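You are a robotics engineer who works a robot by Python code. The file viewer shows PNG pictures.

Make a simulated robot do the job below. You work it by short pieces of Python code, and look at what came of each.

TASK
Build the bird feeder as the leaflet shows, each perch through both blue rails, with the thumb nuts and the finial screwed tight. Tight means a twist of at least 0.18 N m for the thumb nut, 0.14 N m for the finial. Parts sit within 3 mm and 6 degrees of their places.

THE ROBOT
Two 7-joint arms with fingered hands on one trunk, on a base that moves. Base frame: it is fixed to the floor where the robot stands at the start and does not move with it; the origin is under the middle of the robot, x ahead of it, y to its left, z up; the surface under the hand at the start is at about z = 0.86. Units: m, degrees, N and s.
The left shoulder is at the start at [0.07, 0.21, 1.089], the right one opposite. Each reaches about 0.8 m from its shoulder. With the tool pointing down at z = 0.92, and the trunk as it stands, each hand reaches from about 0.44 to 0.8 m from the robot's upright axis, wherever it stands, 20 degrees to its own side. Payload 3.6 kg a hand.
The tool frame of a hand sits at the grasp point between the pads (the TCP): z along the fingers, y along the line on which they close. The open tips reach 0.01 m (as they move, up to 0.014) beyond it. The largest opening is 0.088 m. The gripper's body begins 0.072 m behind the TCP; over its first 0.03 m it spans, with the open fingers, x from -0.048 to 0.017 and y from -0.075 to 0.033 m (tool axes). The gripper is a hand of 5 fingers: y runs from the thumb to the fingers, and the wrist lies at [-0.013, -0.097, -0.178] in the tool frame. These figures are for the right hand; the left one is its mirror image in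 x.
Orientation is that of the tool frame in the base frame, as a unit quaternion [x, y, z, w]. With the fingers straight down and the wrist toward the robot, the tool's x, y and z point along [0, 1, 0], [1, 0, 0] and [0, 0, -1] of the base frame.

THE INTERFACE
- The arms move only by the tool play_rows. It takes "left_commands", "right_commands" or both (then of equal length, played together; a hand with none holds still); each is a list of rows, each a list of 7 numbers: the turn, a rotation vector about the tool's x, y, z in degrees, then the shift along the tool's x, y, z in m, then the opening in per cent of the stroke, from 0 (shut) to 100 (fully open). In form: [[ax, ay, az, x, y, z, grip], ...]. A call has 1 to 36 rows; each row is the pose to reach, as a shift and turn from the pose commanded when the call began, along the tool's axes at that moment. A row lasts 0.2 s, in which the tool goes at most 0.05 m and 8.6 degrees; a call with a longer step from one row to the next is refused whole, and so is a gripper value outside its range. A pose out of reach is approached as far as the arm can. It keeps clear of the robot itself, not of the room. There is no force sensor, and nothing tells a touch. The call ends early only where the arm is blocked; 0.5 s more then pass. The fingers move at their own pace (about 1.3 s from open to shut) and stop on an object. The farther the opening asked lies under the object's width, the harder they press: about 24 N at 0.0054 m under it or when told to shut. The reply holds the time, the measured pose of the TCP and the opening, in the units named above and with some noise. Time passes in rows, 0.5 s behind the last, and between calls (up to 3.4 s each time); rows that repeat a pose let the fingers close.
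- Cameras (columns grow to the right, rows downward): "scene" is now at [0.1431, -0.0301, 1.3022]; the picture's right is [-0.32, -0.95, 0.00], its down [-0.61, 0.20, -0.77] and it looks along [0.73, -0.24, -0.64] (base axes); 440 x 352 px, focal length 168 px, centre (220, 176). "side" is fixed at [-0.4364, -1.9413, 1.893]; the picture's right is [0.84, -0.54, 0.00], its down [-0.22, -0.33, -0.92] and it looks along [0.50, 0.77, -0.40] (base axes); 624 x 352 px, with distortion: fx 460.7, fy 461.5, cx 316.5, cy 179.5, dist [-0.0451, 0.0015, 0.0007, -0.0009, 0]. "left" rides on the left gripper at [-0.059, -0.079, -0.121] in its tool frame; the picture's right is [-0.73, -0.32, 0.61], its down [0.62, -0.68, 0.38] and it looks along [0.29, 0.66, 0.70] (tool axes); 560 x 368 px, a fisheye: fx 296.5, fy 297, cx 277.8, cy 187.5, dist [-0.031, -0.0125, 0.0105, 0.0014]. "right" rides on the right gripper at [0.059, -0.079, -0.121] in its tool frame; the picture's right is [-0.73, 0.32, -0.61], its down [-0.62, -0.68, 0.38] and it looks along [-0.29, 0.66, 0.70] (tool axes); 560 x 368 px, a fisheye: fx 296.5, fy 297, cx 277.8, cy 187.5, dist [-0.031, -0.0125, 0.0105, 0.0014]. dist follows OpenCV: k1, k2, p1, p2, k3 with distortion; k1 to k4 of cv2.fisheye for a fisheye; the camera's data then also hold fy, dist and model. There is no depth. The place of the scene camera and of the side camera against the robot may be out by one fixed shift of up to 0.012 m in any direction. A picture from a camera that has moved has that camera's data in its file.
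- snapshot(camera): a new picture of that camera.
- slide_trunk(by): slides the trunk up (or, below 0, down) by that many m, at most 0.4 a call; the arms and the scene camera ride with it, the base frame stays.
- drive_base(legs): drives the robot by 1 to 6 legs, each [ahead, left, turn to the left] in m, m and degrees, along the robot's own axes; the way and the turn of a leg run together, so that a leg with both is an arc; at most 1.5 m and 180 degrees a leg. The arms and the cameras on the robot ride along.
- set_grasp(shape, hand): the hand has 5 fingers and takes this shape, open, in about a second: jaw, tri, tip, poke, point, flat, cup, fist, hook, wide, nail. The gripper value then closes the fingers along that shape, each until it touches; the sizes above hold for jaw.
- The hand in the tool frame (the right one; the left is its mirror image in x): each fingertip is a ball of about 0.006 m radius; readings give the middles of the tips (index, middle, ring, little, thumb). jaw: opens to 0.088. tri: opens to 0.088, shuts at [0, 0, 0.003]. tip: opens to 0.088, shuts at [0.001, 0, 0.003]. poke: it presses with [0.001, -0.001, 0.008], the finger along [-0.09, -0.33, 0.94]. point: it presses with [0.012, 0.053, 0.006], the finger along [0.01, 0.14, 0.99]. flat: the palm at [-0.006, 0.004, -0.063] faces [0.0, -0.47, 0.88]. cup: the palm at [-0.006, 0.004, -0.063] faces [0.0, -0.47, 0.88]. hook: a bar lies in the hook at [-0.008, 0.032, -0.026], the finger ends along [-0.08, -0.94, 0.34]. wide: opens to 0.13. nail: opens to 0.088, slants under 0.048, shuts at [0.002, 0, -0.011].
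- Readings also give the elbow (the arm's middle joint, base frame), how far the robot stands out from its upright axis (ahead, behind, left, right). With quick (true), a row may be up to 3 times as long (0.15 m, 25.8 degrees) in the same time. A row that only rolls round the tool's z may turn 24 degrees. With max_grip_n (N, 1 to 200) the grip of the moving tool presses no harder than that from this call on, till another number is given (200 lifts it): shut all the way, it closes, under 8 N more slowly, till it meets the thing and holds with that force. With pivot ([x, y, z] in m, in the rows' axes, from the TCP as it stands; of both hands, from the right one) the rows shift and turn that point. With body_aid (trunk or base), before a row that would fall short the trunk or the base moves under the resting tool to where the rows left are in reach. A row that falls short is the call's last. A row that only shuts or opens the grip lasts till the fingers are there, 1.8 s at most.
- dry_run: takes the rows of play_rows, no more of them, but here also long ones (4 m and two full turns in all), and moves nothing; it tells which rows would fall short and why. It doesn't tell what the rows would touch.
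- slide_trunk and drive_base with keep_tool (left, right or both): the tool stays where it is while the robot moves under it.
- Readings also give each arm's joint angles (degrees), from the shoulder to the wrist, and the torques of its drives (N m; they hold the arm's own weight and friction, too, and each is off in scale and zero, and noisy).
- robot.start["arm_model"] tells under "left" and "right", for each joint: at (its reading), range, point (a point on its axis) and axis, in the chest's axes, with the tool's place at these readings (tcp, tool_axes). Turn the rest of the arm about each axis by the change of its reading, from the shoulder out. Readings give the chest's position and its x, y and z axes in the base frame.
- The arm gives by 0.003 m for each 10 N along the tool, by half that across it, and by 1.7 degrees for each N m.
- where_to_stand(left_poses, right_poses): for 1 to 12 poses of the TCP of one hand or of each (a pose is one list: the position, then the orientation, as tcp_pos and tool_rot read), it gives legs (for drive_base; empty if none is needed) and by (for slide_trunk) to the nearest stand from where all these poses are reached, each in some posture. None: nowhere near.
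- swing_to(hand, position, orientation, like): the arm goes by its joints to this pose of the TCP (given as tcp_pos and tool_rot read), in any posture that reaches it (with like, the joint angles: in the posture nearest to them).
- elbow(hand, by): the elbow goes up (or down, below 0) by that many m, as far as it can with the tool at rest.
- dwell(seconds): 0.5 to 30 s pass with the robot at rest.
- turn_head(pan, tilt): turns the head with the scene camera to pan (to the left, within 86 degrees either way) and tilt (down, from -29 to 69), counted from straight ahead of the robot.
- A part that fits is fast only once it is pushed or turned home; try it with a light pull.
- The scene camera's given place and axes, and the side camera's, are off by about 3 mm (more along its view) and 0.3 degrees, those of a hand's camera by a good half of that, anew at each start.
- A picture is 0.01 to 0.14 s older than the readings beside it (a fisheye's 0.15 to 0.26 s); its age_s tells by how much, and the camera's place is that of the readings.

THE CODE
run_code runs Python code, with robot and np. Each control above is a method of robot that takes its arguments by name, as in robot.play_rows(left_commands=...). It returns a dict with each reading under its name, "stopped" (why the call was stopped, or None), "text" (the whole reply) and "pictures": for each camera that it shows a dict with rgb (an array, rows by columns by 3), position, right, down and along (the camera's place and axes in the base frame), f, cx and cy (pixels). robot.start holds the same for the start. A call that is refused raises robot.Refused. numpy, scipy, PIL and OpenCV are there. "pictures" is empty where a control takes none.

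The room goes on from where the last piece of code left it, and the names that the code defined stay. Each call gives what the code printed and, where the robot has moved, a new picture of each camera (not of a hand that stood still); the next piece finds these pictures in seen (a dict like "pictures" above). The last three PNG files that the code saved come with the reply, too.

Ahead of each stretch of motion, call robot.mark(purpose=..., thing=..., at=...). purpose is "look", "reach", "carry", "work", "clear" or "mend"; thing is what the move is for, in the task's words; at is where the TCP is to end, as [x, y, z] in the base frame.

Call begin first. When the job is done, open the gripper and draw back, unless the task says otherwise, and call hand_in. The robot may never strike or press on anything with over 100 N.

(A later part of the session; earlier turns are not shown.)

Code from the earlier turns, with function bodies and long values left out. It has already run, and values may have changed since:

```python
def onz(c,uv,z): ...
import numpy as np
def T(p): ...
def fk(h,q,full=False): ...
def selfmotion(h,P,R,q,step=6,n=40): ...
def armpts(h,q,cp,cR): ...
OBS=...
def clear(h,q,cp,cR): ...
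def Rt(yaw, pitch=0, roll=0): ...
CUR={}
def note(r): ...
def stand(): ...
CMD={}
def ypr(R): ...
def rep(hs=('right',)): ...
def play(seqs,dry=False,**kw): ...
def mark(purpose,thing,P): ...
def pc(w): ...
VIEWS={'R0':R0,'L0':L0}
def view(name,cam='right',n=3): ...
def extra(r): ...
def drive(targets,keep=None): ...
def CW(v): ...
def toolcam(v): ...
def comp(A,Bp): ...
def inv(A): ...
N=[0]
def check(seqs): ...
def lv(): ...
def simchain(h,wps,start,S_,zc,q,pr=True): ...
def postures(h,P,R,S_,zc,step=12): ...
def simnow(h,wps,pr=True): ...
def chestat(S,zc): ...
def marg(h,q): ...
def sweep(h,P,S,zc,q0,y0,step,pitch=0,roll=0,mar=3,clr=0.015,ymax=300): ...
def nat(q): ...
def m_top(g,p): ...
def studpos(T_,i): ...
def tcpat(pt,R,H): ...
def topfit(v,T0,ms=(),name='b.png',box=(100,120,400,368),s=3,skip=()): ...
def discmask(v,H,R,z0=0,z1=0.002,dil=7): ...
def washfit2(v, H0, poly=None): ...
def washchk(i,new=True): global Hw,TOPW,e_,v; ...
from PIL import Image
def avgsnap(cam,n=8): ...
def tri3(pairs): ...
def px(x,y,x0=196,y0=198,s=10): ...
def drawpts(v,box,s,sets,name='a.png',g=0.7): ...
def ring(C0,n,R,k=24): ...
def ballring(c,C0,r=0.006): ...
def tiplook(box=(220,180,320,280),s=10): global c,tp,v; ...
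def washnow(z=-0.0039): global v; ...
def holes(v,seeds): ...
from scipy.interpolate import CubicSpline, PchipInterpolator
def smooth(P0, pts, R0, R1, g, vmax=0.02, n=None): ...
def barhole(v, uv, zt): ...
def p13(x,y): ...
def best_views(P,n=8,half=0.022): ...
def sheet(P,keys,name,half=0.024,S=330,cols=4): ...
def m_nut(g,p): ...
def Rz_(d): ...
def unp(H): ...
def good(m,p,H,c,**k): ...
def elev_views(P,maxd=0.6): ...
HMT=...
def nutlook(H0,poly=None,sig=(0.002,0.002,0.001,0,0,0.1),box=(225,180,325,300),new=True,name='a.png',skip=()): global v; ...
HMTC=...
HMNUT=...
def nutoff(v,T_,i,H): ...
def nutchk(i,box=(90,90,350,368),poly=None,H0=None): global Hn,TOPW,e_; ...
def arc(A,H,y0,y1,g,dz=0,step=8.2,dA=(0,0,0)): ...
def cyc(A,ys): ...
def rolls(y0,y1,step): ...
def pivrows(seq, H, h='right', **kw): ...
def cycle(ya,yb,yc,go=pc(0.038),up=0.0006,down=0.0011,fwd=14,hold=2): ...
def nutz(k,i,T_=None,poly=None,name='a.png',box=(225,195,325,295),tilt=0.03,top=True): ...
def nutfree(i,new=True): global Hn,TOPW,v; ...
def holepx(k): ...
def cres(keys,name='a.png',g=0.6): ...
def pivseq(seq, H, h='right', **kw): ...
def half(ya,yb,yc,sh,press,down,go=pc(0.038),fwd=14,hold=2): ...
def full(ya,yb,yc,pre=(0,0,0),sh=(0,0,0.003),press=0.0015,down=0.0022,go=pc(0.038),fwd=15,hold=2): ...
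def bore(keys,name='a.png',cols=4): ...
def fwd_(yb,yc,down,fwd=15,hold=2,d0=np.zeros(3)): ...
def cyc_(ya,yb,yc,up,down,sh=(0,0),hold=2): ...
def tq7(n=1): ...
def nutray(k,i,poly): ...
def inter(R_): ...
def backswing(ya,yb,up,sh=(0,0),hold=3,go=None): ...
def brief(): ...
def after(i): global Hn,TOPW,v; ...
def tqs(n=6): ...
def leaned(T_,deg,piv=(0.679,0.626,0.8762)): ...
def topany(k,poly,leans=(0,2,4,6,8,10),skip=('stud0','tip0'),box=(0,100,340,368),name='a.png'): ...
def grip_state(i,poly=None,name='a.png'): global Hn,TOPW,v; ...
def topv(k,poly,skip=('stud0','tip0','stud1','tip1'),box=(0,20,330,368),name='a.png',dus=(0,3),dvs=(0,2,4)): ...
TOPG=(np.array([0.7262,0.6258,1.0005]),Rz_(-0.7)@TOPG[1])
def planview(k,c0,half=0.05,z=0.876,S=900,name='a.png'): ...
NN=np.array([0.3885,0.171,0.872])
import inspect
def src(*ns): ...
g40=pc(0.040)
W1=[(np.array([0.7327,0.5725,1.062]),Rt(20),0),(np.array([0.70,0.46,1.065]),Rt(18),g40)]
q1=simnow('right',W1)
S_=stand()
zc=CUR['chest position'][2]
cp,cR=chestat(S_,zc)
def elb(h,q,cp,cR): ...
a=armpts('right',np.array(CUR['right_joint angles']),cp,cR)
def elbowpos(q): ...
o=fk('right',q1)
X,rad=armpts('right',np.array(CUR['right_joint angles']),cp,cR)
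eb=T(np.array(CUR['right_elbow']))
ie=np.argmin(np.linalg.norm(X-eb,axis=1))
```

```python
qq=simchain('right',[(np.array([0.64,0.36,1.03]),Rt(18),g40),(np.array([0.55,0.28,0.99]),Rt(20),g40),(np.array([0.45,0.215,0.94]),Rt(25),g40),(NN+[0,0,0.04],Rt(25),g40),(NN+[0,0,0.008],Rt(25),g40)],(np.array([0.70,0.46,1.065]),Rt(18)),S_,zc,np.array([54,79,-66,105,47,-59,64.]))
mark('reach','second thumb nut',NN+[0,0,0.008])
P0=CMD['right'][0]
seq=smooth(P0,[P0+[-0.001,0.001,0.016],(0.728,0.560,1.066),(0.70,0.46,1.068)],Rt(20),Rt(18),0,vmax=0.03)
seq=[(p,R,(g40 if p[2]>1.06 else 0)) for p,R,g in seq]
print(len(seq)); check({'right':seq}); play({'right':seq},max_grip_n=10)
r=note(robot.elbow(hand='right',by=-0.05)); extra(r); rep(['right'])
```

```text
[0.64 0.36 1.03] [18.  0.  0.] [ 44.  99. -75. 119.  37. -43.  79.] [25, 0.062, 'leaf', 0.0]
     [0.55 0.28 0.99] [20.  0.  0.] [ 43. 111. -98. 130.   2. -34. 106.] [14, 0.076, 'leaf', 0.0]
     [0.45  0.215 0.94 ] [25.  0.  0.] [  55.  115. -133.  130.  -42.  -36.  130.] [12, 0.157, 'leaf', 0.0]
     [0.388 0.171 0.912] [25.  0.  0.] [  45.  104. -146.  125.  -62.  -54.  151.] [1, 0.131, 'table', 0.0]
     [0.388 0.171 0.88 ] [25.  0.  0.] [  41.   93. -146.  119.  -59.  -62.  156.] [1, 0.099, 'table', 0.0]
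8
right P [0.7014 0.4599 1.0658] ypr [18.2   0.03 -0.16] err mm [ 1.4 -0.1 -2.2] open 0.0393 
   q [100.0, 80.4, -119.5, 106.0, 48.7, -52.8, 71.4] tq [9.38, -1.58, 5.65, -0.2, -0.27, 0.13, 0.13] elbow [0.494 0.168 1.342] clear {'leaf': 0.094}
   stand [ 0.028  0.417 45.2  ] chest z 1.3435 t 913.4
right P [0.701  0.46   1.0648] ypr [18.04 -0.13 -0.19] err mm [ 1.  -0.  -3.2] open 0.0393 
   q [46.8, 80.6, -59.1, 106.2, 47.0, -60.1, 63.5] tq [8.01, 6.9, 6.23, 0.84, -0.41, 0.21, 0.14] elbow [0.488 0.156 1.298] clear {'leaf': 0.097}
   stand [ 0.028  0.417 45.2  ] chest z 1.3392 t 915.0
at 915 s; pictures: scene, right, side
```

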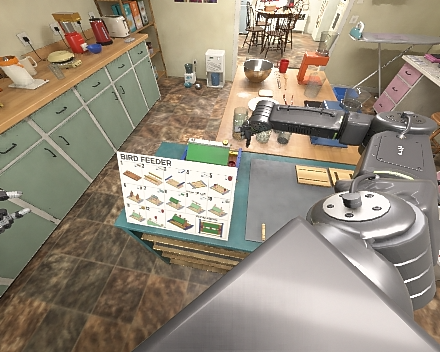

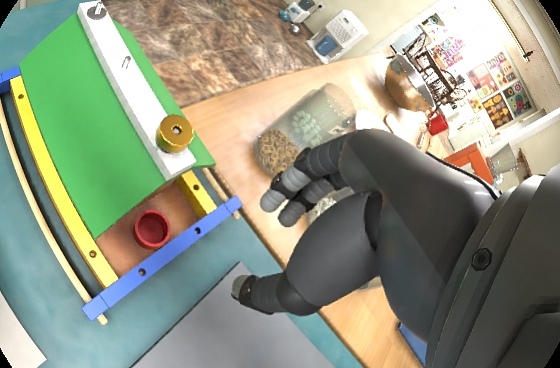

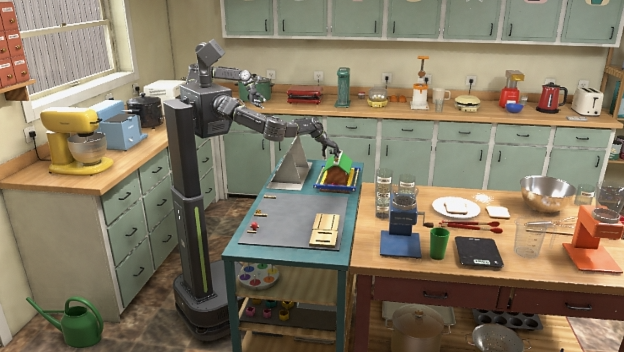

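```python
N[0]+=1; v=lv(); view(v,'right',4); print(v)
P0=CMD['right'][0]
seq=smooth(P0,[(0.64,0.36,1.03),(0.55,0.28,0.99),(0.45,0.212,0.945),NN+[0.004,0.002,0.042]],Rt(18),Rt(25),g40,vmax=0.04)
print(len(seq))
full=seq+[(NN+[0,0,0.025],Rt(25),g40),(NN+[0,0,0.008],Rt(25),g40)]
print(play({'right':full},dry=True))
simnow('right',[s for s in seq[2::3]]+full[-2:])
```

```text
v265
18
every row is in reach
right fingertips at the last pose, as now bent (base frame): [[0.43, -0.128, 0.876], [0.426, -0.143, 0.876], [0.392, -0.147, 0.926], [0.388, -0.157, 0.931], [0.377, -0.121, 0.876]]
{'stopped': None, 'text': 'every row is in reach\nright fingertips at the last pose, as now bent (base frame): [[0.43, -0.128, 0.876], [0.426, -0.143, 0.876], [0.392, -0.147, 0.926], [0.388, -0.157, 0.931], [0.377, -0.121, 0.876]]', 'every row is in reach': '', 'right fingertips at the last pose, as now bent (base frame)': [[0.43, -0.128, 0.876], [0.426, -0.143, 0.876], [0.392, -0.147, 0.926], [0.388, -0.157, 0.931], [0.377, -0.121, 0.876]], 'pictures': {}}
     [0.686 0.43  1.058] [19.  0.  0.] [ 44.  85. -61. 109.  47. -55.  66.] [26, 0.08, 'leaf', 0.0]
     [0.643 0.363 1.031] [20.  0.  0.] [ 36.  99. -68. 118.  38. -42.  78.] [26, 0.064, 'leaf', 0.0]
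     [0.567 0.293 0.997] [22.  0.  0.] [ 37. 109. -89. 128.   6. -33. 104.] [16, 0.079, 'leaf', 0.0001]
     [0.483 0.233 0.96 ] [23.  0.  0.] [  46.  114. -118.  132.  -30.  -35.  126.] [12, 0.148, 'leaf', 0.0]
     [0.418 0.19  0.928] [24.  0.  0.] [  52.  112. -141.  128.  -55.  -42.  141.] [6, 0.147, 'table', 0.0]
     [0.392 0.173 0.914] [25.  0.  0.] [  47.  105. -146.  125.  -62.  -52.  150.] [1, 0.133, 'table', 0.0]
     [0.388 0.171 0.897] [25.  0.  0.] [  43.   98. -146.  122.  -61.  -58.  153.] [1, 0.116, 'table', 0.0]
     [0.388 0.171 0.88 ] [25.  0.  0.] [  41.   92. -146.  119.  -59.  -62.  156.] [1, 0.099, 'table', 0.0]
at 915 s; pictures: scene, side
```

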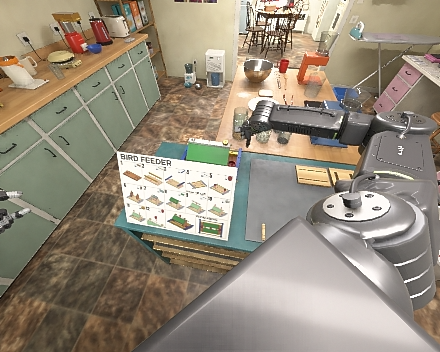

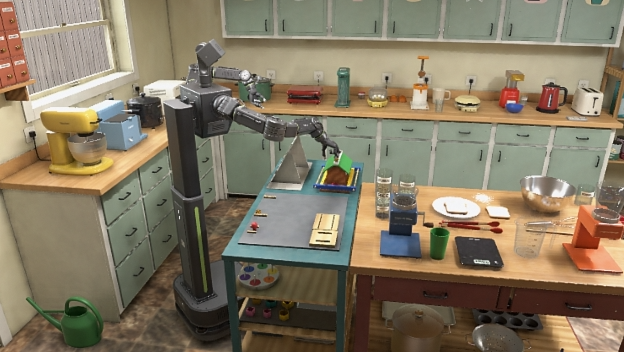

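```python
play({'right':seq+[seq[-1]]*2})
N[0]+=1; v=lv(); view(v,'right',4); print(v)
Image.fromarray(VIEWS[v]['rgb']).resize((1120,736),Image.BICUBIC).save('c.png')
H0=comp(inv(toolcam(v)),(NN,Rz_(25))); print(np.round(H0[0]*1000,1))
Hn=nutlook(H0,poly=HMT,sig=(0.003,0.003,0.001,0.0,0.0,0.1),box=(170,190,330,350),new=False)
W=comp(toolcam(v),Hn); print(W[0], np.degrees(np.arctan2(W[1][1,0],W[1][0,0]))%30)
```

```text
right P [0.3911 0.1722 0.9131] ypr [24.79  0.    0.  ] err mm [-1.4 -0.8 -0.9] open 0.0393 
   q [39.8, 101.4, -142.8, 124.1, -62.8, -57.3, 153.2] tq [-2.34, 7.74, -0.49, 1.76, -0.1, -0.39, 0.07] elbow [0.412 0.074 1.359] clear {}
   stand [ 0.028  0.417 45.2  ] chest z 1.3434 t 919.3
v266
[ 0.6 -2.8 41. ]
v266 nut in tool [-0.8 -6.2 41.5] n [ 0.001 -0.001 -1.   ] phase 1 good 0.98 tips [[8.1, 26.0, 3.5], [-7.2, 26.2, 3.2], [-0.1, -26.6, 3.6]]
[0.38605557 0.16829189 0.87155039] 24.099314907452083
at 919 s; pictures: scene, right, side, c.png, a.png
```

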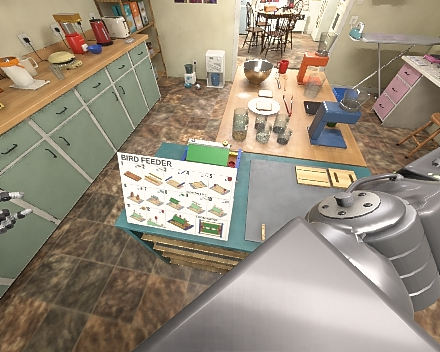

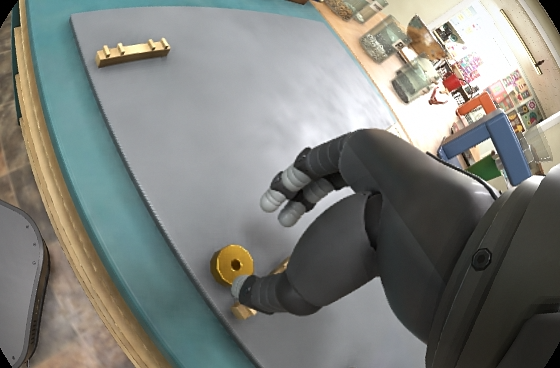

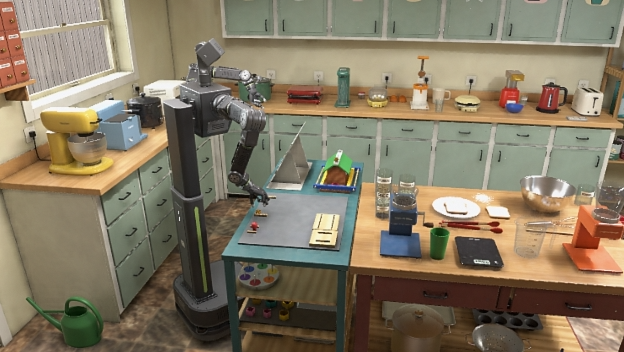

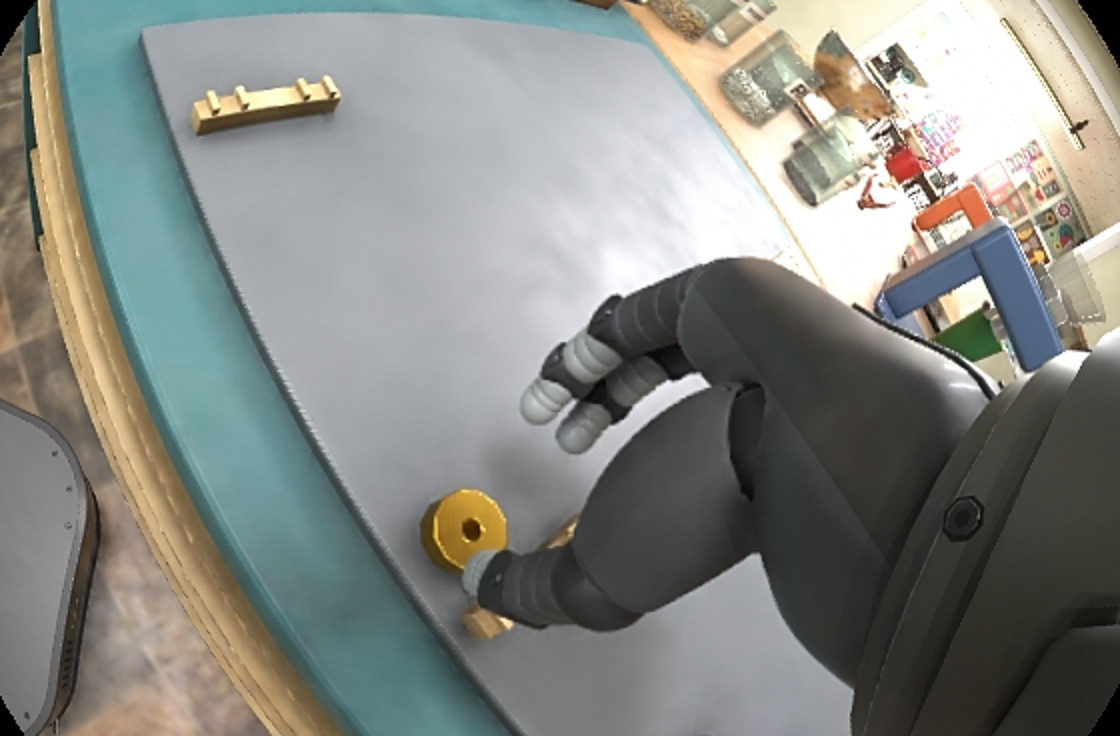

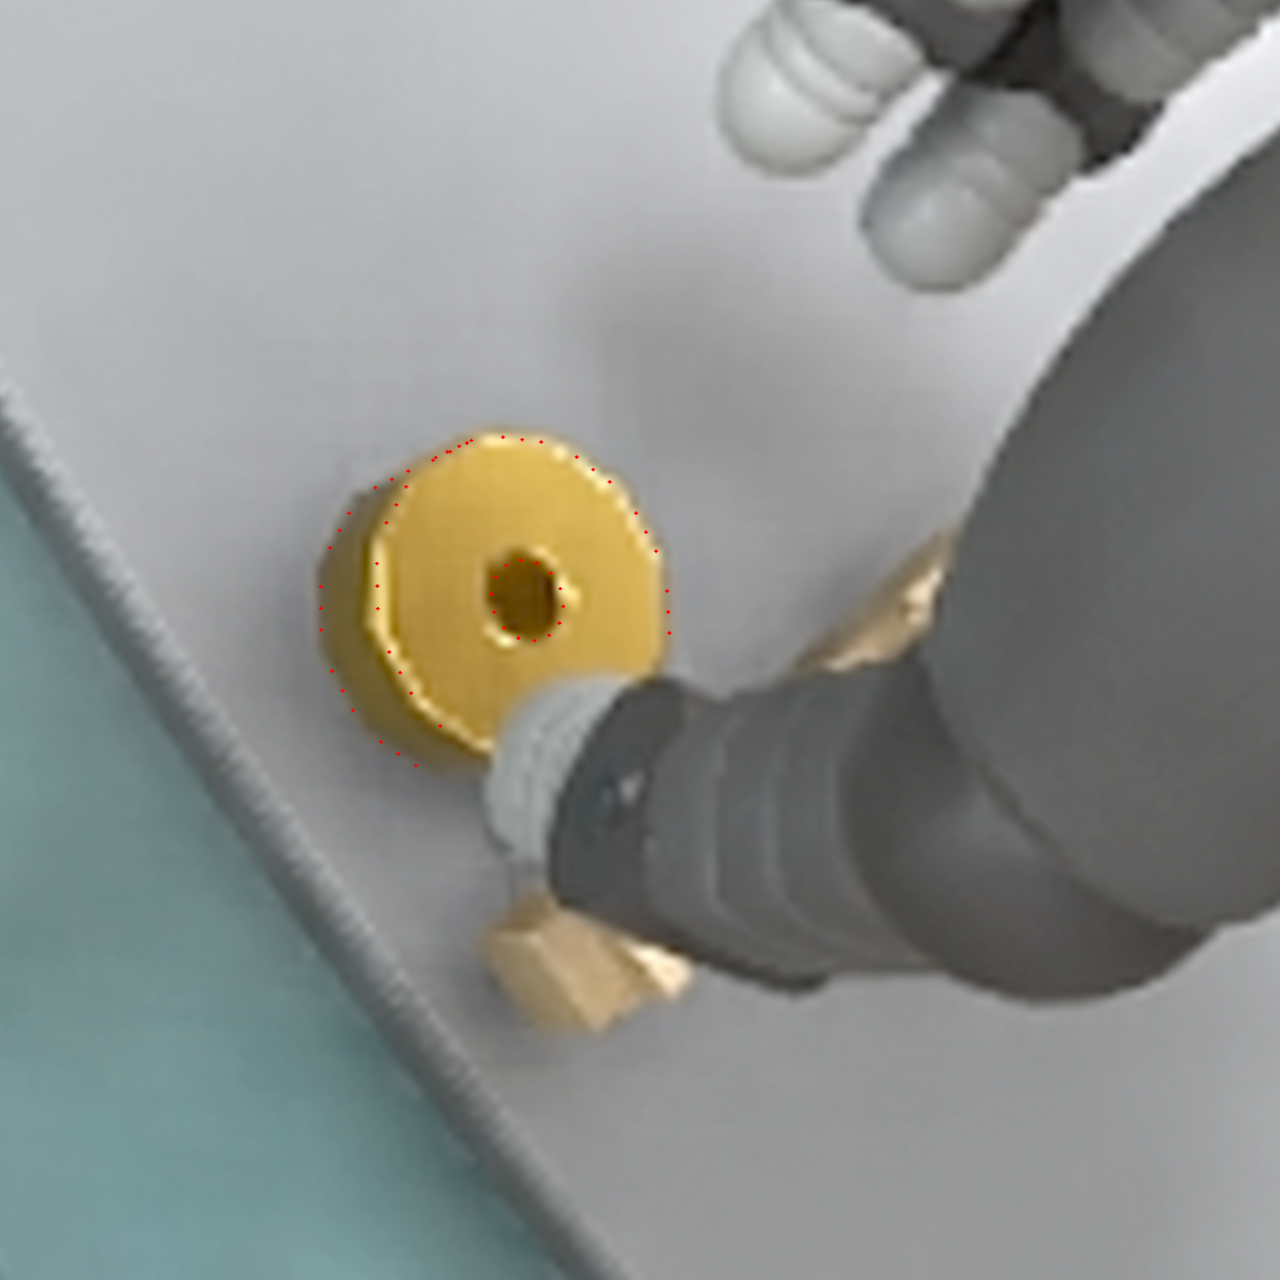

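```python
c=CW(v)
def px(x,y,box=(170,190),s=8): return np.array([box[0]+x/s-0.5,box[1]+y/s-0.5])
for nm,(x,y) in dict(a=(485,940),b=(548,900),c=(635,1000),d=(600,1030),e=(530,1018),peg=(675,975),f=(800,665),g=(950,535),peg2=(925,590)).items():
    print(nm,[np.round(onz(c,px(x,y),z),4).tolist() for z in (0.868,0.878,0.886)])
# the other cradle, same shape
im=Image.fromarray(VIEWS[v]['rgb']).crop((85,25,185,80)).resize((1200,660),Image.BICUBIC); im.save('b.png')
L=best_views((0.385,0.148,0.875)); print([(round(d,3),k) for d,k,uv in L[:10]])
sheet((0.385,0.155,0.875),[k for d,k,uv in L[:8]],'a.png',half=0.04)
print(OBS)
```

```text
a [[0.3734, 0.1465, 0.868], [0.3686, 0.1492, 0.878], [0.3648, 0.1515, 0.886]]
b [[0.3801, 0.1457, 0.868], [0.3749, 0.1485, 0.878], [0.3708, 0.1508, 0.886]]
c [[0.3813, 0.1345, 0.868], [0.3761, 0.138, 0.878], [0.3719, 0.1408, 0.886]]
d [[0.3771, 0.1346, 0.868], [0.3721, 0.1381, 0.878], [0.3682, 0.1408, 0.886]]
e [[0.3726, 0.1392, 0.868], [0.3679, 0.1424, 0.878], [0.3642, 0.145, 0.886]]
peg [[0.3857, 0.1338, 0.868], [0.3802, 0.1373, 0.878], [0.3759, 0.1401, 0.886]]
f [[0.4137, 0.1471, 0.868], [0.4065, 0.1498, 0.878], [0.4008, 0.152, 0.886]]
g [[0.4362, 0.1469, 0.868], [0.4277, 0.1497, 0.878], [0.4209, 0.1519, 0.886]]
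peg2 [[0.4302, 0.1446, 0.868], [0.422, 0.1475, 0.878], [0.4155, 0.1498, 0.886]]
[(np.float64(0.149), 'v106'), (np.float64(0.188), 'v266'), (np.float64(0.197), 'v105'), (np.float64(0.27), 'v176'), (np.float64(0.287), 'v178'), (np.float64(0.287), 'v180'), (np.float64(0.295), 'v174'), (np.float64(0.349), 'v177'), (np.float64(0.349), 'v179'), (np.float64(0.351), 'y2a')]
{'jars': ([0.93, 0.17, 0.8], [1.15, 0.52, 1.04]), 'grinder': ([0.96, -0.14, 0.8], [1.16, 0.08, 1.2]), 'table': ([0.33, -0.21, 0], [0.85, 0.93, 0.87]), 'feeder': ([0.655, 0.527, 0.8], [0.805, 0.727, 1.0])}
at 919 s; pictures: b.png, a.png
```

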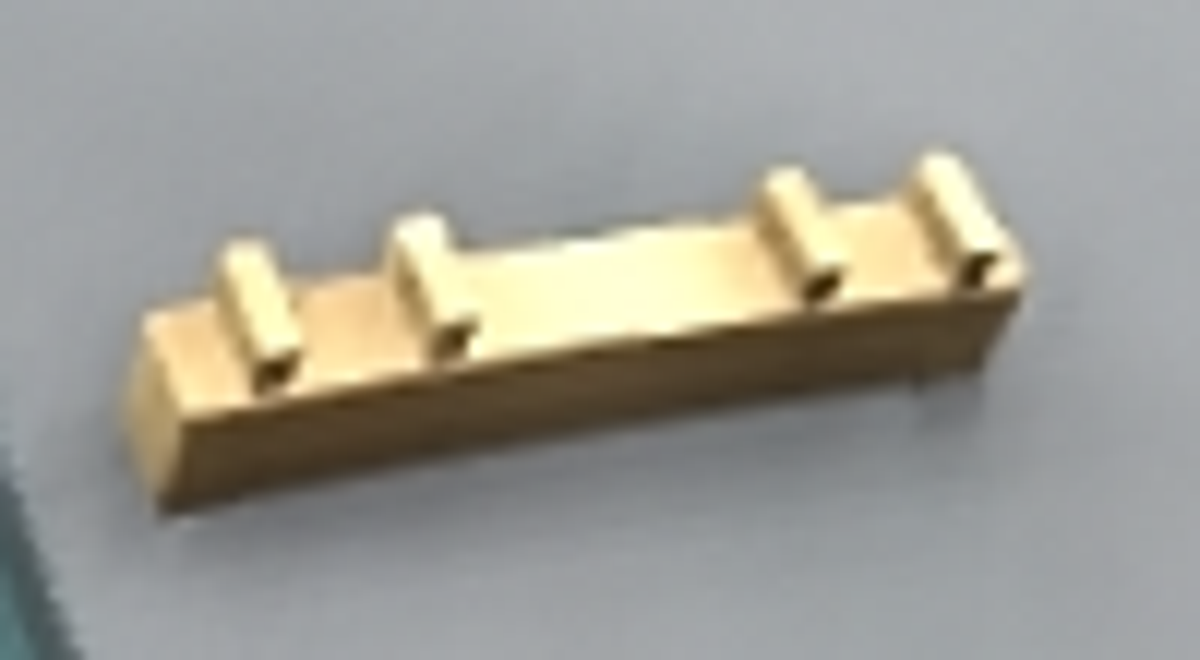

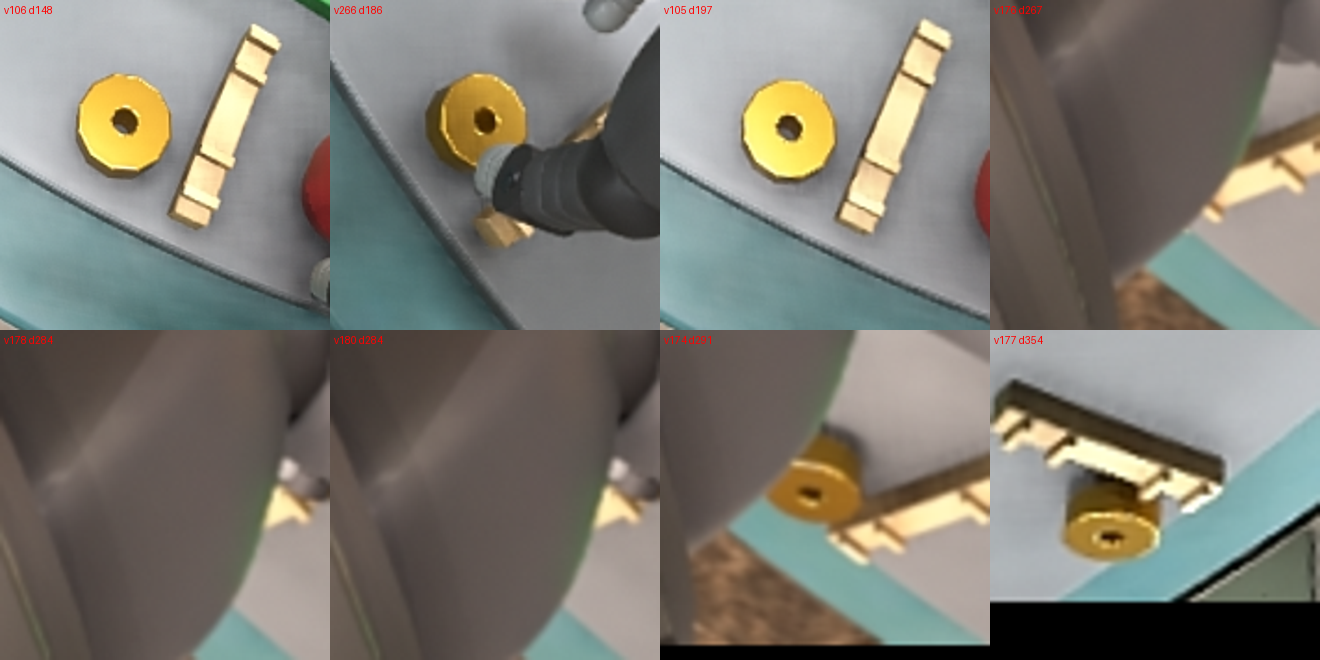

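```python
P0,R0=CMD['right']; d=R0@(Hn[0]-np.array([-0.0005,0.001,0.008])); Pg=P0+d; print(Pg)
seq=smooth(P0,[P0+d*[0.8,0.8,0.4],Pg],R0,Rt(24.5),g40,vmax=0.012)
play({'right':seq+[seq[-1]]*2})
Hn=nutlook((np.array([-0.0005,0.001,0.008]),Hn[1]),poly=HMT)
```

```text
[0.38611258 0.16965974 0.88049949]
right P [0.3864 0.1682 0.8798] ypr [24.79  0.    0.  ] err mm [ 0.3 -1.5 -0.7] open 0.0393 
   q [36.2, 90.3, -144.3, 118.0, -59.9, -65.3, 158.0] tq [-1.36, 9.05, -1.38, 1.69, -0.11, -0.3, 0.09] elbow [0.439 0.097 1.318] clear {'table': 0.1}
   stand [ 0.028  0.417 45.2  ] chest z 1.3429 t 920.7
v267 nut in tool [-0.8  0.7  8.5] n [ 0.001 -0.001 -1.   ] phase 0 good 0.85 tips [[8.1, 26.0, 3.5], [-7.2, 26.2, 3.2], [-0.1, -26.6, 3.6]]
at 921 s; pictures: scene, right, side, a.png
```

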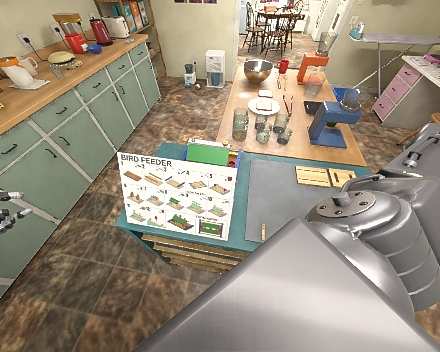

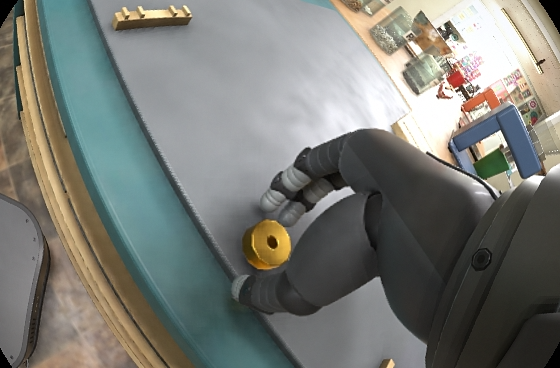

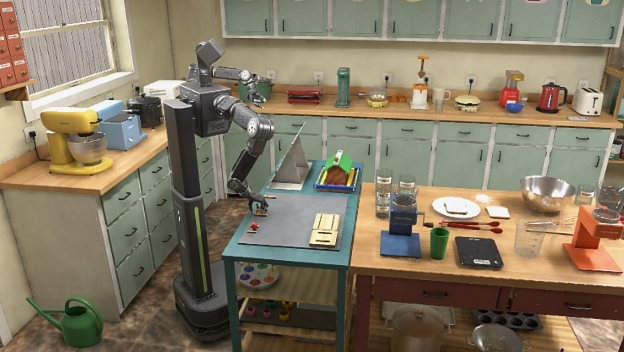

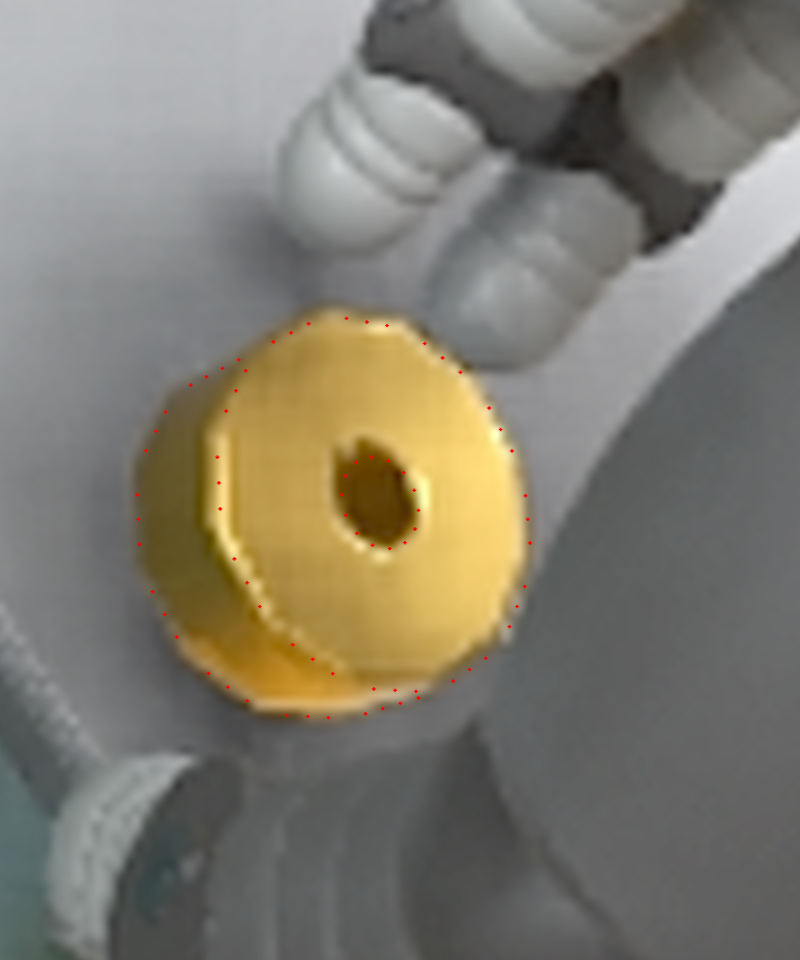

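```python
P0,R0=CMD['right']
play({'right':[(P0,R0,0),(P0,R0,0),(P0,R0,0)]},max_grip_n=10)
Hn=nutlook((np.array([-0.0016,-0.0017,0.008]),Hn[1]),poly=HMTC,sig=(0.001,0.001,0.0005,0.03,0.03,0.1))
```

```text
right P [0.3863 0.1681 0.8798] ypr [24.79  0.    0.  ] err mm [ 0.2 -1.6 -0.7] open 0.0185 
   q [36.2, 90.3, -144.2, 118.0, -59.9, -65.3, 158.0] tq [-1.44, 8.12, -1.49, 1.74, -0.23, -0.41, 0.17] elbow [0.439 0.097 1.318] clear {'table': 0.1}
   stand [ 0.028  0.417 45.2  ] chest z 1.3429 t 922.8
v268 nut in tool [-1.2  0.1  7.9] n [-0.001  0.001 -1.   ] phase -15 good 0.80 tips [[7.2, 14.4, 2.9], [-7.9, 15.3, 3.8], [0.6, -15.4, 3.2]]
at 923 s; pictures: scene, right, side, a.png
```

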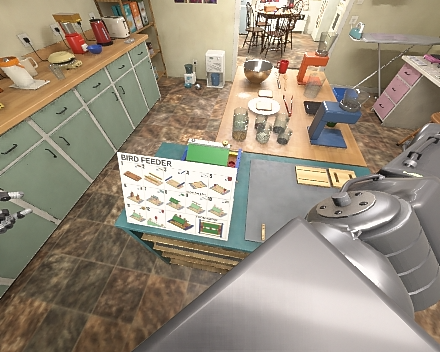

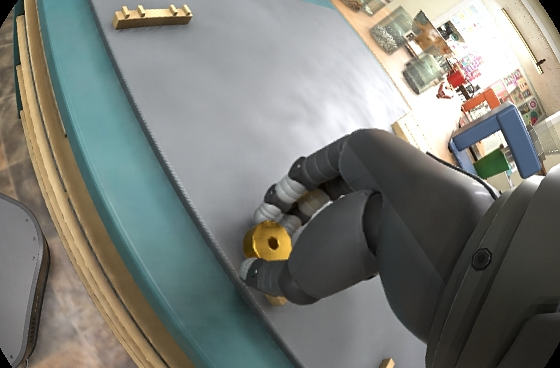

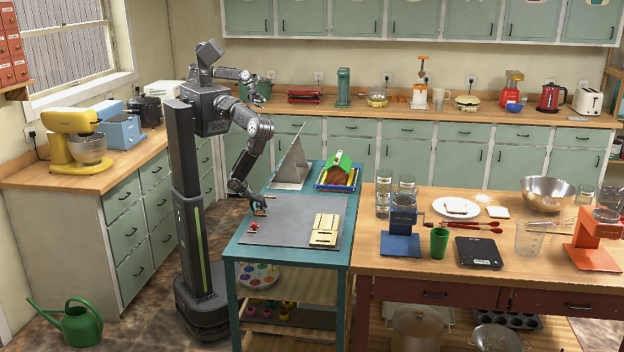

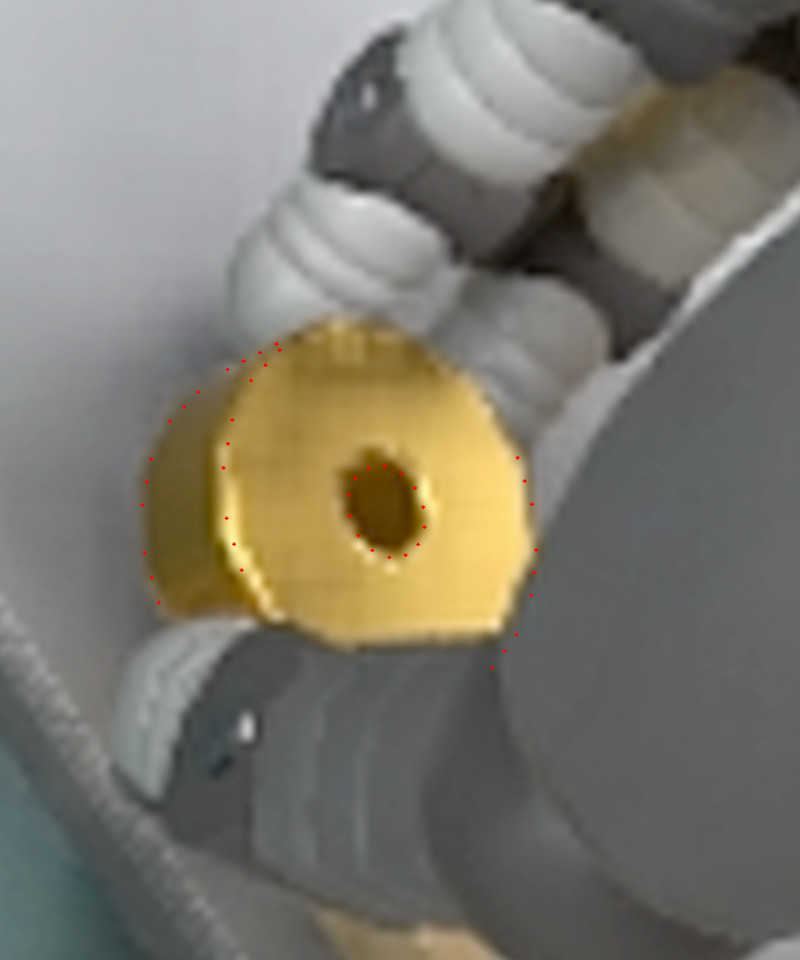

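```python
Hn0=(Hn[0].copy(),Hn[1].copy())
P0,R0=CMD['right']
Wc=[(P0+[0,0,0.03],Rt(24),0),(np.array([0.47,0.24,0.96]),Rt(22),0),(np.array([0.57,0.28,1.01]),Rt(22),0),(np.array([0.66,0.36,1.06]),Rt(30),0),(np.array([0.715,0.44,1.085]),Rt(45),0)]
qq=simnow('right',Wc)
S2=np.array([0.028,0.55,45.2]); zc=CUR['chest position'][2]
st=(Wc[-1][0]+[0,0.133,0],Wc[-1][1]); cp,cR=chestat(S2,zc); print(clear('right',qq,cp,cR))
ST1=studpos(TOPG,1); print(ST1)
q2=simchain('right',[(np.array([0.728,0.66,1.075]),Rt(75),0),(ST1+[0,0,0.032],Rt(95),0),(ST1+[0,0,0.004],Rt(106),0),(ST1+[0,0,0.004],Rt(35),0),(ST1+[0,0,0.004],Rt(-35),0)],st,S2,zc,qq)
L=selfmotion('right',cR.T@(ST1+[0,0,0.004]-cp),cR.T@Rt(-35),q2,step=10,n=20)
for q in sorted(L,key=lambda q:q[2]):
    e=armpts('right',q,cp,cR)[0][ie]
    a,_=sweep('right',ST1+[0,0,0.004],S2,zc,q,-35,-6); b,qb=sweep('right',ST1+[0,0,0.004],S2,zc,q,-35,6)
    print(q.round(0),'m',round(marg('right',q)),'elbow',e.round(3),{k:round(float(x),3) for k,x in clear('right',q,cp,cR).items() if x<0.15},a,b)
```

```text
[0.386 0.17  0.91 ] [24.  0.  0.] [  38.  100. -142.  124.  -61.  -59.  153.] [5, 0.129, 'table', 0.0]
     [0.47 0.24 0.96] [22.  0.  0.] [  40.  111. -116.  134.  -32.  -41.  130.] [10, 0.142, 'table', 0.0001]
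     [0.57 0.28 1.01] [22.  0.  0.] [ 32. 112. -85. 128.   4. -29. 107.] [11, 0.138, 'leaf', 0.0001]
     [0.66 0.36 1.06] [30.  0.  0.] [  7. 107. -42. 114.  48. -25.  68.] [19, 0.103, 'leaf', 0.0001]
     [0.715 0.44  1.085] [45.  0.  0.] [-37. 107.   9.  97.  87. -24.  23.] [29, 0.104, 'leaf', 0.0002]
{'leaf': np.float64(0.1158466958065783), 'jars': np.float64(0.26309558793544113), 'grinder': np.float64(0.4617971718657737), 'table': np.float64(0.30388829111003096), 'feeder': np.float64(0.17404670361925528)}
[0.72857948 0.70129077 1.02429556]
     [0.728 0.66  1.075] [75.  0.  0.] [-65. 123.  29.  74. 153. -29. -55.] [1, 0.12, 'leaf', 0.0001]
     [0.729 0.701 1.056] [95.  0.  0.] [-65. 129.  27.  73. 163. -35. -75.] [1, 0.133, 'leaf', 0.048]
     [0.729 0.701 1.028] [106.   0.   0.] [-65. 129.  26.  75. 163. -38. -85.] [1, 0.123, 'leaf', 0.0801]
     [0.729 0.701 1.028] [35.  0.  0.] [-65. 146.   4.  80. 163.   2.  -9.] [1, 0.103, 'leaf', 0.0687]
     [0.729 0.701 1.028] [-35.   0.   0.] [-65. 146.  -6.  71. 163. -20.  55.] [1, 0.111, 'feeder', 0.1781]
[-65. 146.  -6.  71. 163. -20.  55.] m 1 elbow [0.517 0.498 1.425] {'feeder': 0.127} -35 -35
at 923 s; pictures: none, as the robot has not moved
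```

```python
for Wc in ([(P0+[0,0,0.03],Rt(24),0),(np.array([0.47,0.24,0.95]),Rt(20),0),(np.array([0.57,0.28,1.0]),Rt(12),0),(np.array([0.70,0.44,1.06]),Rt(20),0)],
           [(P0+[0,0,0.03],Rt(24),0),(np.array([0.48,0.24,0.94]),Rt(20),0),(np.array([0.60,0.30,0.96]),Rt(20),0),(np.array([0.70,0.40,1.0]),Rt(25),0),(np.array([0.72,0.43,1.075]),Rt(30),0)],
           [(P0+[0,0,0.03],Rt(24),0),(np.array([0.48,0.23,0.94]),Rt(15),0),(np.array([0.60,0.30,0.97]),Rt(5),0),(np.array([0.69,0.40,1.03]),Rt(10),0),(np.array([0.72,0.44,1.075]),Rt(20),0)]):
    qq=simnow('right',Wc); print()
L=postures('right',ST1+[0,0,0.004],Rt(35),S2,zc,step=10)
for q in sorted(L,key=lambda q:q[2]):
    if not nat(q): continue
    e=armpts('right',q,cp,cR)[0][ie]
    a,qa=sweep('right',ST1+[0,0,0.004],S2,zc,q,35,-6); b,qb=sweep('right',ST1+[0,0,0.004],S2,zc,q,35,6)
    print(q.round(0),'m',round(marg('right',q)),'elbow',e.round(3),{k:round(float(x),3) for k,x in clear('right',q,cp,cR).items() if x<0.15},a,b)
```

```text
[0.386 0.17  0.91 ] [24.  0.  0.] [  38.  100. -142.  124.  -61.  -59.  153.] [5, 0.129, 'table', 0.0]
     [0.47 0.24 0.95] [20.  0.  0.] [  42.  109. -118.  133.  -31.  -43.  131.] [11, 0.143, 'table', 0.0002]
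     [0.57 0.28 1.  ] [12.  0.  0.] [ 39. 109. -91. 129.   9. -39. 108.] [12, 0.121, 'leaf', 0.0001]
     [0.7  0.44 1.06] [20.  0.  0.] [ 45.  82. -61. 105.  48. -55.  61.] [17, 0.062, 'leaf', 0.0]

     [0.386 0.17  0.91 ] [24.  0.  0.] [  38.  100. -142.  124.  -61.  -59.  153.] [5, 0.129, 'table', 0.0]
     [0.48 0.24 0.94] [20.  0.  0.] [  43.  107. -118.  130.  -31.  -42.  131.] [11, 0.137, 'table', 0.0001]
     [0.6  0.3  0.96] [20.  0.  0.] [ 41. 100. -93. 117.   7. -32. 103.] [16, 0.115, 'leaf', 0.0]
     [0.7 0.4 1. ] [25.  0.  0.] [ 47.  85. -75. 100.  45. -38.  61.] [30, 0.079, 'leaf', 0.0]
     [0.72  0.43  1.075] [30.  0.  0.] [ 55.  85. -69.  99.  60. -47.  42.] [34, 0.091, 'leaf', 0.0]

     [0.386 0.17  0.91 ] [24.  0.  0.] [  38.  100. -142.  124.  -61.  -59.  153.] [5, 0.129, 'table', 0.0]
     [0.48 0.23 0.94] [15.  0.  0.] [  43.  107. -120.  130.  -29.  -45.  134.] [12, 0.139, 'table', 0.0002]
     [0.6  0.3  0.97] [5. 0. 0.] [ 46.  99. -95. 121.  15. -46. 108.] [15, 0.093, 'leaf', 0.0]
     [0.69 0.4  1.03] [10.  0.  0.] [ 56.  86. -79. 108.  41. -54.  78.] [25, 0.064, 'leaf', 0.0]
     [0.72  0.44  1.075] [20.  0.  0.] [ 62.  82. -75. 101.  53. -54.  57.] [27, 0.096, 'leaf', 0.0]

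[ 105.   52. -141.   82.   65.  -26.   64.] m 6 elbow [0.53  0.431 1.374] {'leaf': 0.103, 'feeder': 0.117} -61 47
[ 101.   54. -134.   82.   64.  -30.   61.] m 13 elbow [0.531 0.421 1.361] {'leaf': 0.103, 'feeder': 0.117} -61 113
[  96.   57. -127.   82.   63.  -33.   58.] m 20 elbow [0.53  0.413 1.348] {'leaf': 0.103, 'feeder': 0.117} -61 113
[  92.   58. -119.   82.   62.  -35.   55.] m 28 elbow [0.529 0.406 1.335] {'leaf': 0.103, 'feeder': 0.117} -61 113
[  87.   59. -111.   82.   60.  -38.   53.] m 36 elbow [0.528 0.4   1.323] {'leaf': 0.103, 'feeder': 0.117} -61 113
[  82.   60. -104.   82.   59.  -41.   51.] m 40 elbow [0.526 0.395 1.311] {'leaf': 0.103, 'feeder': 0.117} -61 113
[ 76.  61. -96.  82.  57. -43.  48.] m 38 elbow [0.524 0.392 1.3  ] {'leaf': 0.103, 'feeder': 0.117} -61 113
[ 71.  61. -88.  82.  56. -45.  46.] m 36 elbow [0.521 0.389 1.288] {'leaf': 0.101, 'feeder': 0.117} -61 113
[ 66.  60. -80.  82.  54. -47.  44.] m 34 elbow [0.518 0.387 1.276] {'leaf': 0.094, 'feeder': 0.117} -61 113
[ 61.  60. -73.  82.  53. -50.  42.] m 31 elbow [0.515 0.386 1.264] {'leaf': 0.086, 'feeder': 0.117} -61 113
[ 56.  59. -65.  82.  51. -52.  40.] m 29 elbow [0.511 0.385 1.251] {'leaf': 0.077, 'feeder': 0.117} -61 113
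[ 51.  57. -57.  82.  49. -54.  37.] m 27 elbow [0.507 0.386 1.238] {'leaf': 0.067, 'feeder': 0.117} -61 113
[ 46.  56. -50.  82.  47. -57.  34.] m 24 elbow [0.502 0.388 1.224] {'leaf': 0.055, 'feeder': 0.117} -61 113
[ 42.  53. -42.  82.  45. -59.  32.] m 22 elbow [0.496 0.391 1.21 ] {'leaf': 0.043, 'feeder': 0.117} -61 107
[ 38.  50. -35.  82.  42. -62.  28.] m 19 elbow [0.489 0.396 1.195] {'leaf': 0.03, 'feeder': 0.117} 17 107
[ 35.  47. -28.  82.  39. -65.  25.] m 16 elbow [0.481 0.403 1.179] {'leaf': 0.017, 'feeder': 0.117} 35 107
[ 33.  43. -21.  82.  36. -67.  21.] m 14 elbow [0.472 0.412 1.164] {'leaf': 0.003, 'feeder': 0.117} 35 35
[ 31.  39. -15.  82.  32. -70.  17.] m 11 elbow [0.462 0.424 1.15 ] {'leaf': -0.013, 'feeder': 0.117} 35 35
[ 30.  35.  -8.  82.  28. -72.  13.] m 9 elbow [0.452 0.437 1.136] {'leaf': -0.024, 'feeder': 0.117} 35 35
[ 29.  30.  -2.  82.  24. -74.   8.] m 7 elbow [0.442 0.453 1.125] {'leaf': -0.032, 'feeder': 0.117} 35 35
[ 29.  25.   3.  82.  20. -76.   3.] m 5 elbow [0.431 0.471 1.116] {'leaf': -0.036, 'feeder': 0.117} 35 35
[ 30.  20.   9.  82.  15. -78.  -2.] m 3 elbow [0.421 0.49  1.11 ] {'leaf': -0.035, 'feeder': 0.117} 35 35
at 923 s; pictures: none, as the robot has not moved
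```

```python
mark('carry','second thumb nut',ST1+[0,0,0.032])
Wc=[(P0+[0,0,0.012],Rt(24.5),0),(P0+[0.006,0.006,0.035],Rt(24),0),(np.array([0.48,0.235,0.94]),Rt(18),0),(np.array([0.60,0.295,0.96]),Rt(13),0),(np.array([0.70,0.38,1.01]),Rt(20),0),(np.array([0.725,0.425,1.085]),Rt(30),0)]
seq=smooth(P0,[w[0] for w in Wc],R0,R0,0,vmax=0.035)
# yaw along the way
dd=np.r_[0,np.cumsum(np.linalg.norm(np.diff(np.array([P0]+[w[0] for w in Wc]),axis=0),axis=1))]; yy=PchipInterpolator(dd,[24.5]+[ypr(w[1])[0] for w in Wc])
n=len(seq); t=np.arange(1,n+1)/n; s=t*t*(3-2*t); seq=[(p,Rt(float(yy(dd[-1]*a))),0) for (p,_,_),a in zip(seq,s)]
print(n); qq=simnow('right',seq[3::3]+[seq[-1]]); check({'right':seq})
play({'right':seq})
```

```text
22
     [0.395 0.179 0.919] [24.  0.  0.] [  39.  103. -139.  126.  -59.  -55.  150.] [5, 0.118, 'table', 0.0]
     [0.459 0.223 0.936] [19.  0.  0.] [  42.  107. -124.  130.  -38.  -45.  137.] [14, 0.146, 'table', 0.0001]
     [0.548 0.268 0.951] [14.  0.  0.] [  43.  104. -104.  125.   -7.  -39.  119.] [15, 0.137, 'leaf', 0.0]
     [0.636 0.32  0.971] [14.  0.  0.] [ 44.  96. -88. 113.  21. -38.  95.] [22, 0.095, 'leaf', 0.0]
     [0.699 0.379 1.009] [20.  0.  0.] [ 49.  89. -78. 103.  44. -40.  67.] [34, 0.087, 'leaf', 0.0]
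     [0.721 0.413 1.059] [27.  0.  0.] [ 56.  86. -73.  99.  57. -44.  47.] [37, 0.101, 'leaf', 0.0]
     [0.725 0.425 1.085] [30.  0.  0.] [ 58.  85. -71.  99.  63. -47.  40.] [34, 0.127, 'leaf', 0.0]
     [0.725 0.425 1.085] [30.  0.  0.] [ 58.  85. -71.  99.  63. -47.  40.] [34, 0.127, 'leaf', 0.0]
right P [0.7248 0.4243 1.0843] ypr [30.1  -0.23 -0.1 ] err mm [-0.2 -0.7 -0.7] open 0.0182 
   q [45.0, 87.0, -57.3, 100.6, 62.4, -47.4, 39.8] tq [8.03, 7.43, 6.42, -0.19, -0.24, 0.4, 0.15] elbow [0.473 0.136 1.322] clear {}
   stand [ 0.028  0.417 45.2  ] chest z 1.341 t 927.8
at 928 s; pictures: scene, right, side
```

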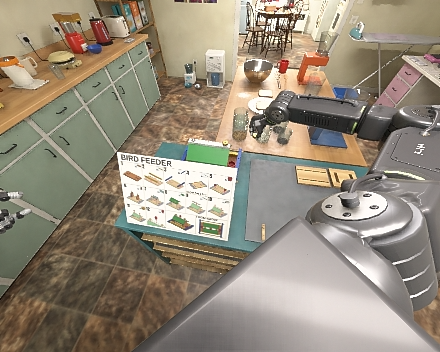

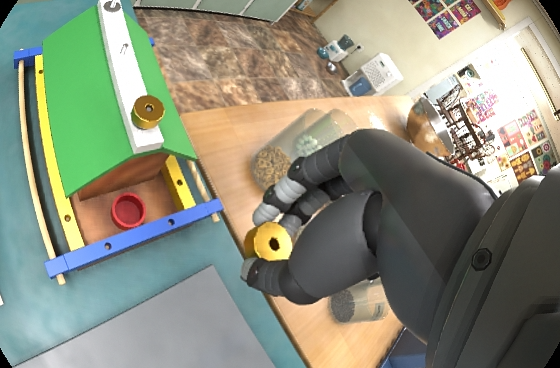

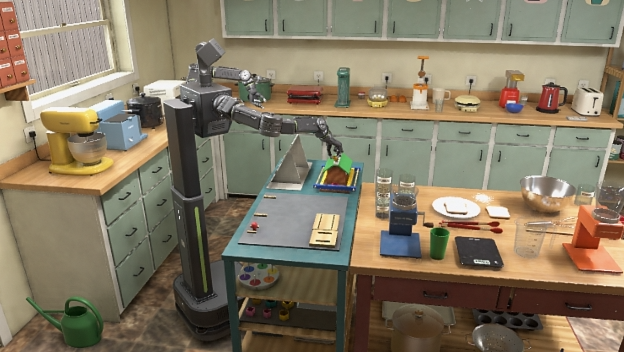

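```python
N[0]+=1; v=lv(); view(v,'right',4); print(v)
view('sc9','scene',3); c=VIEWS['sc9']
try:
    for uv,z in (((160,95),0.0),((118,152),0.0),((70,215),0.0),((146,36),0.92),((60,95),0.92),((5,130),0.92)):
        print(uv,np.round(onz(CW('sc9'),np.array(uv),z),2))
except Exception as e:
    print('err',e, c.keys())
qn=np.array(CUR['right_joint angles']); st=(CMD['right'][0]+[0,0.133,0],CMD['right'][1]); cp,cR=chestat(S2,zc); print(clear('right',qn,cp,cR))
q2=simchain('right',[(np.array([0.728,0.63,1.08]),Rt(45),0),(np.array([0.728,0.69,1.068]),Rt(75),0),(ST1+[0,0,0.032],Rt(95),0),(ST1+[0,0,0.004],Rt(106),0),(ST1+[0,0,0.004],Rt(35),0),(ST1+[0,0,0.004],Rt(-35),0),(ST1+[0,0,0.004],Rt(106),0),(ST1+[0,0,0.004],Rt(-35),0)],st,S2,zc,qn)
```

```text
v269
(160, 95) [3.   2.12 0.  ]
(118, 152) [1.48 2.06 0.  ]
(70, 215) [0.58 2.04 0.  ]
(146, 36) [2.75 1.94 0.92]
(60, 95) [1.15 1.86 0.92]
(5, 130) [0.73 1.86 0.92]
{'leaf': np.float64(0.1209959863944178), 'jars': np.float64(0.27167623174238037), 'grinder': np.float64(0.4582385040291032), 'table': np.float64(0.3069375517573954), 'feeder': np.float64(0.17779790690204822)}
     [0.728 0.63  1.08 ] [45.  0.  0.] [ 50.  73. -55.  90.  68. -50.  19.] [31, 0.122, 'leaf', 0.0]
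     [0.728 0.69  1.068] [75.  0.  0.] [ 56.  59. -55.  71.  89. -56. -29.] [25, 0.099, 'leaf', 0.0001]
     [0.729 0.701 1.056] [95.  0.  0.] [ 59.  51. -53.  54.  99. -67. -59.] [14, 0.081, 'leaf', 0.0001]
     [0.729 0.701 1.028] [106.   0.   0.] [ 62.  44. -53.  39. 101. -74. -78.] [7, 0.068, 'leaf', 0.0001]
     [0.729 0.701 1.028] [35.  0.  0.] [ 54.  58. -62.  82.  50. -53.  39.] [14, 0.067, 'leaf', 0.0002]
     [0.729 0.701 1.028] [-35.   0.   0.] [  88.   40. -114.   67.   63.  -80.  117.] [1, 0.054, 'leaf', 0.0001]
     [0.729 0.701 1.028] [106.   0.   0.] [ 76.  47. -94.  39. 133. -64. -83.] [6, 0.103, 'leaf', 0.0002]
     [0.729 0.701 1.028] [-35.   0.   0.] [  91.   38. -122.   67.   68.  -77.  118.] [4, 0.103, 'leaf', 0.0002]
at 928 s; pictures: none, as the robot has not moved
```

```python
drive([(0.028,0.55,45.2)])
N[0]+=1; v=lv(); view(v,'right',4); print(v)
TOPW=topv(v,HMNUT,skip=('stud0','tip0'),box=(40,60,340,368),dus=(0,),dvs=(0,))
Hn=nutlook(Hn0,poly=HMTC,sig=(0.001,0.001,0.0005,0.03,0.03,0.1),new=False,name='b.png')
```

```text
left P [0.2435 1.0507 1.2147] ypr [137.35 -66.07 -10.74] err mm [0. 0. 0.] open 0.0384 
   q [117.8, 65.4, -118.3, 108.3, 117.0, -59.0, 134.8] tq [11.52, -6.08, 8.13, -1.89, 0.21, 0.48, 0.01] elbow [-0.163  1.039  1.4  ] clear {}
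right P [0.7242 0.5537 1.0839] ypr [29.69 -0.07 -0.09] err mm [0. 0. 0.] open 0.0182 
   q [45.0, 86.9, -57.3, 100.5, 62.3, -47.4, 39.8] tq [8.08, 7.67, 6.36, 0.16, -0.16, 0.36, 0.11] elbow [0.469 0.268 1.322] clear {}
   stand [ 0.028  0.551 45.3  ] chest z 1.3424 t 929.9
v270
v270 0.9 [0.7257 0.6222 0.9997] up [ 0.004 -0.005  1.   ] x [0.034 0.999 0.005] stud0 [0.7227 0.5469 1.0231] stud1 [0.7286 0.6975 1.0238]
v270 nut in tool [-1.8  0.2  8. ] n [-0.008 -0.005 -1.   ] phase -0 good 0.86 tips [[8.2, 14.2, 2.9], [-8.0, 16.1, 3.4], [0.8, -15.8, 1.9]]
at 930 s; pictures: scene, right, left, side, a.png, b.png
```

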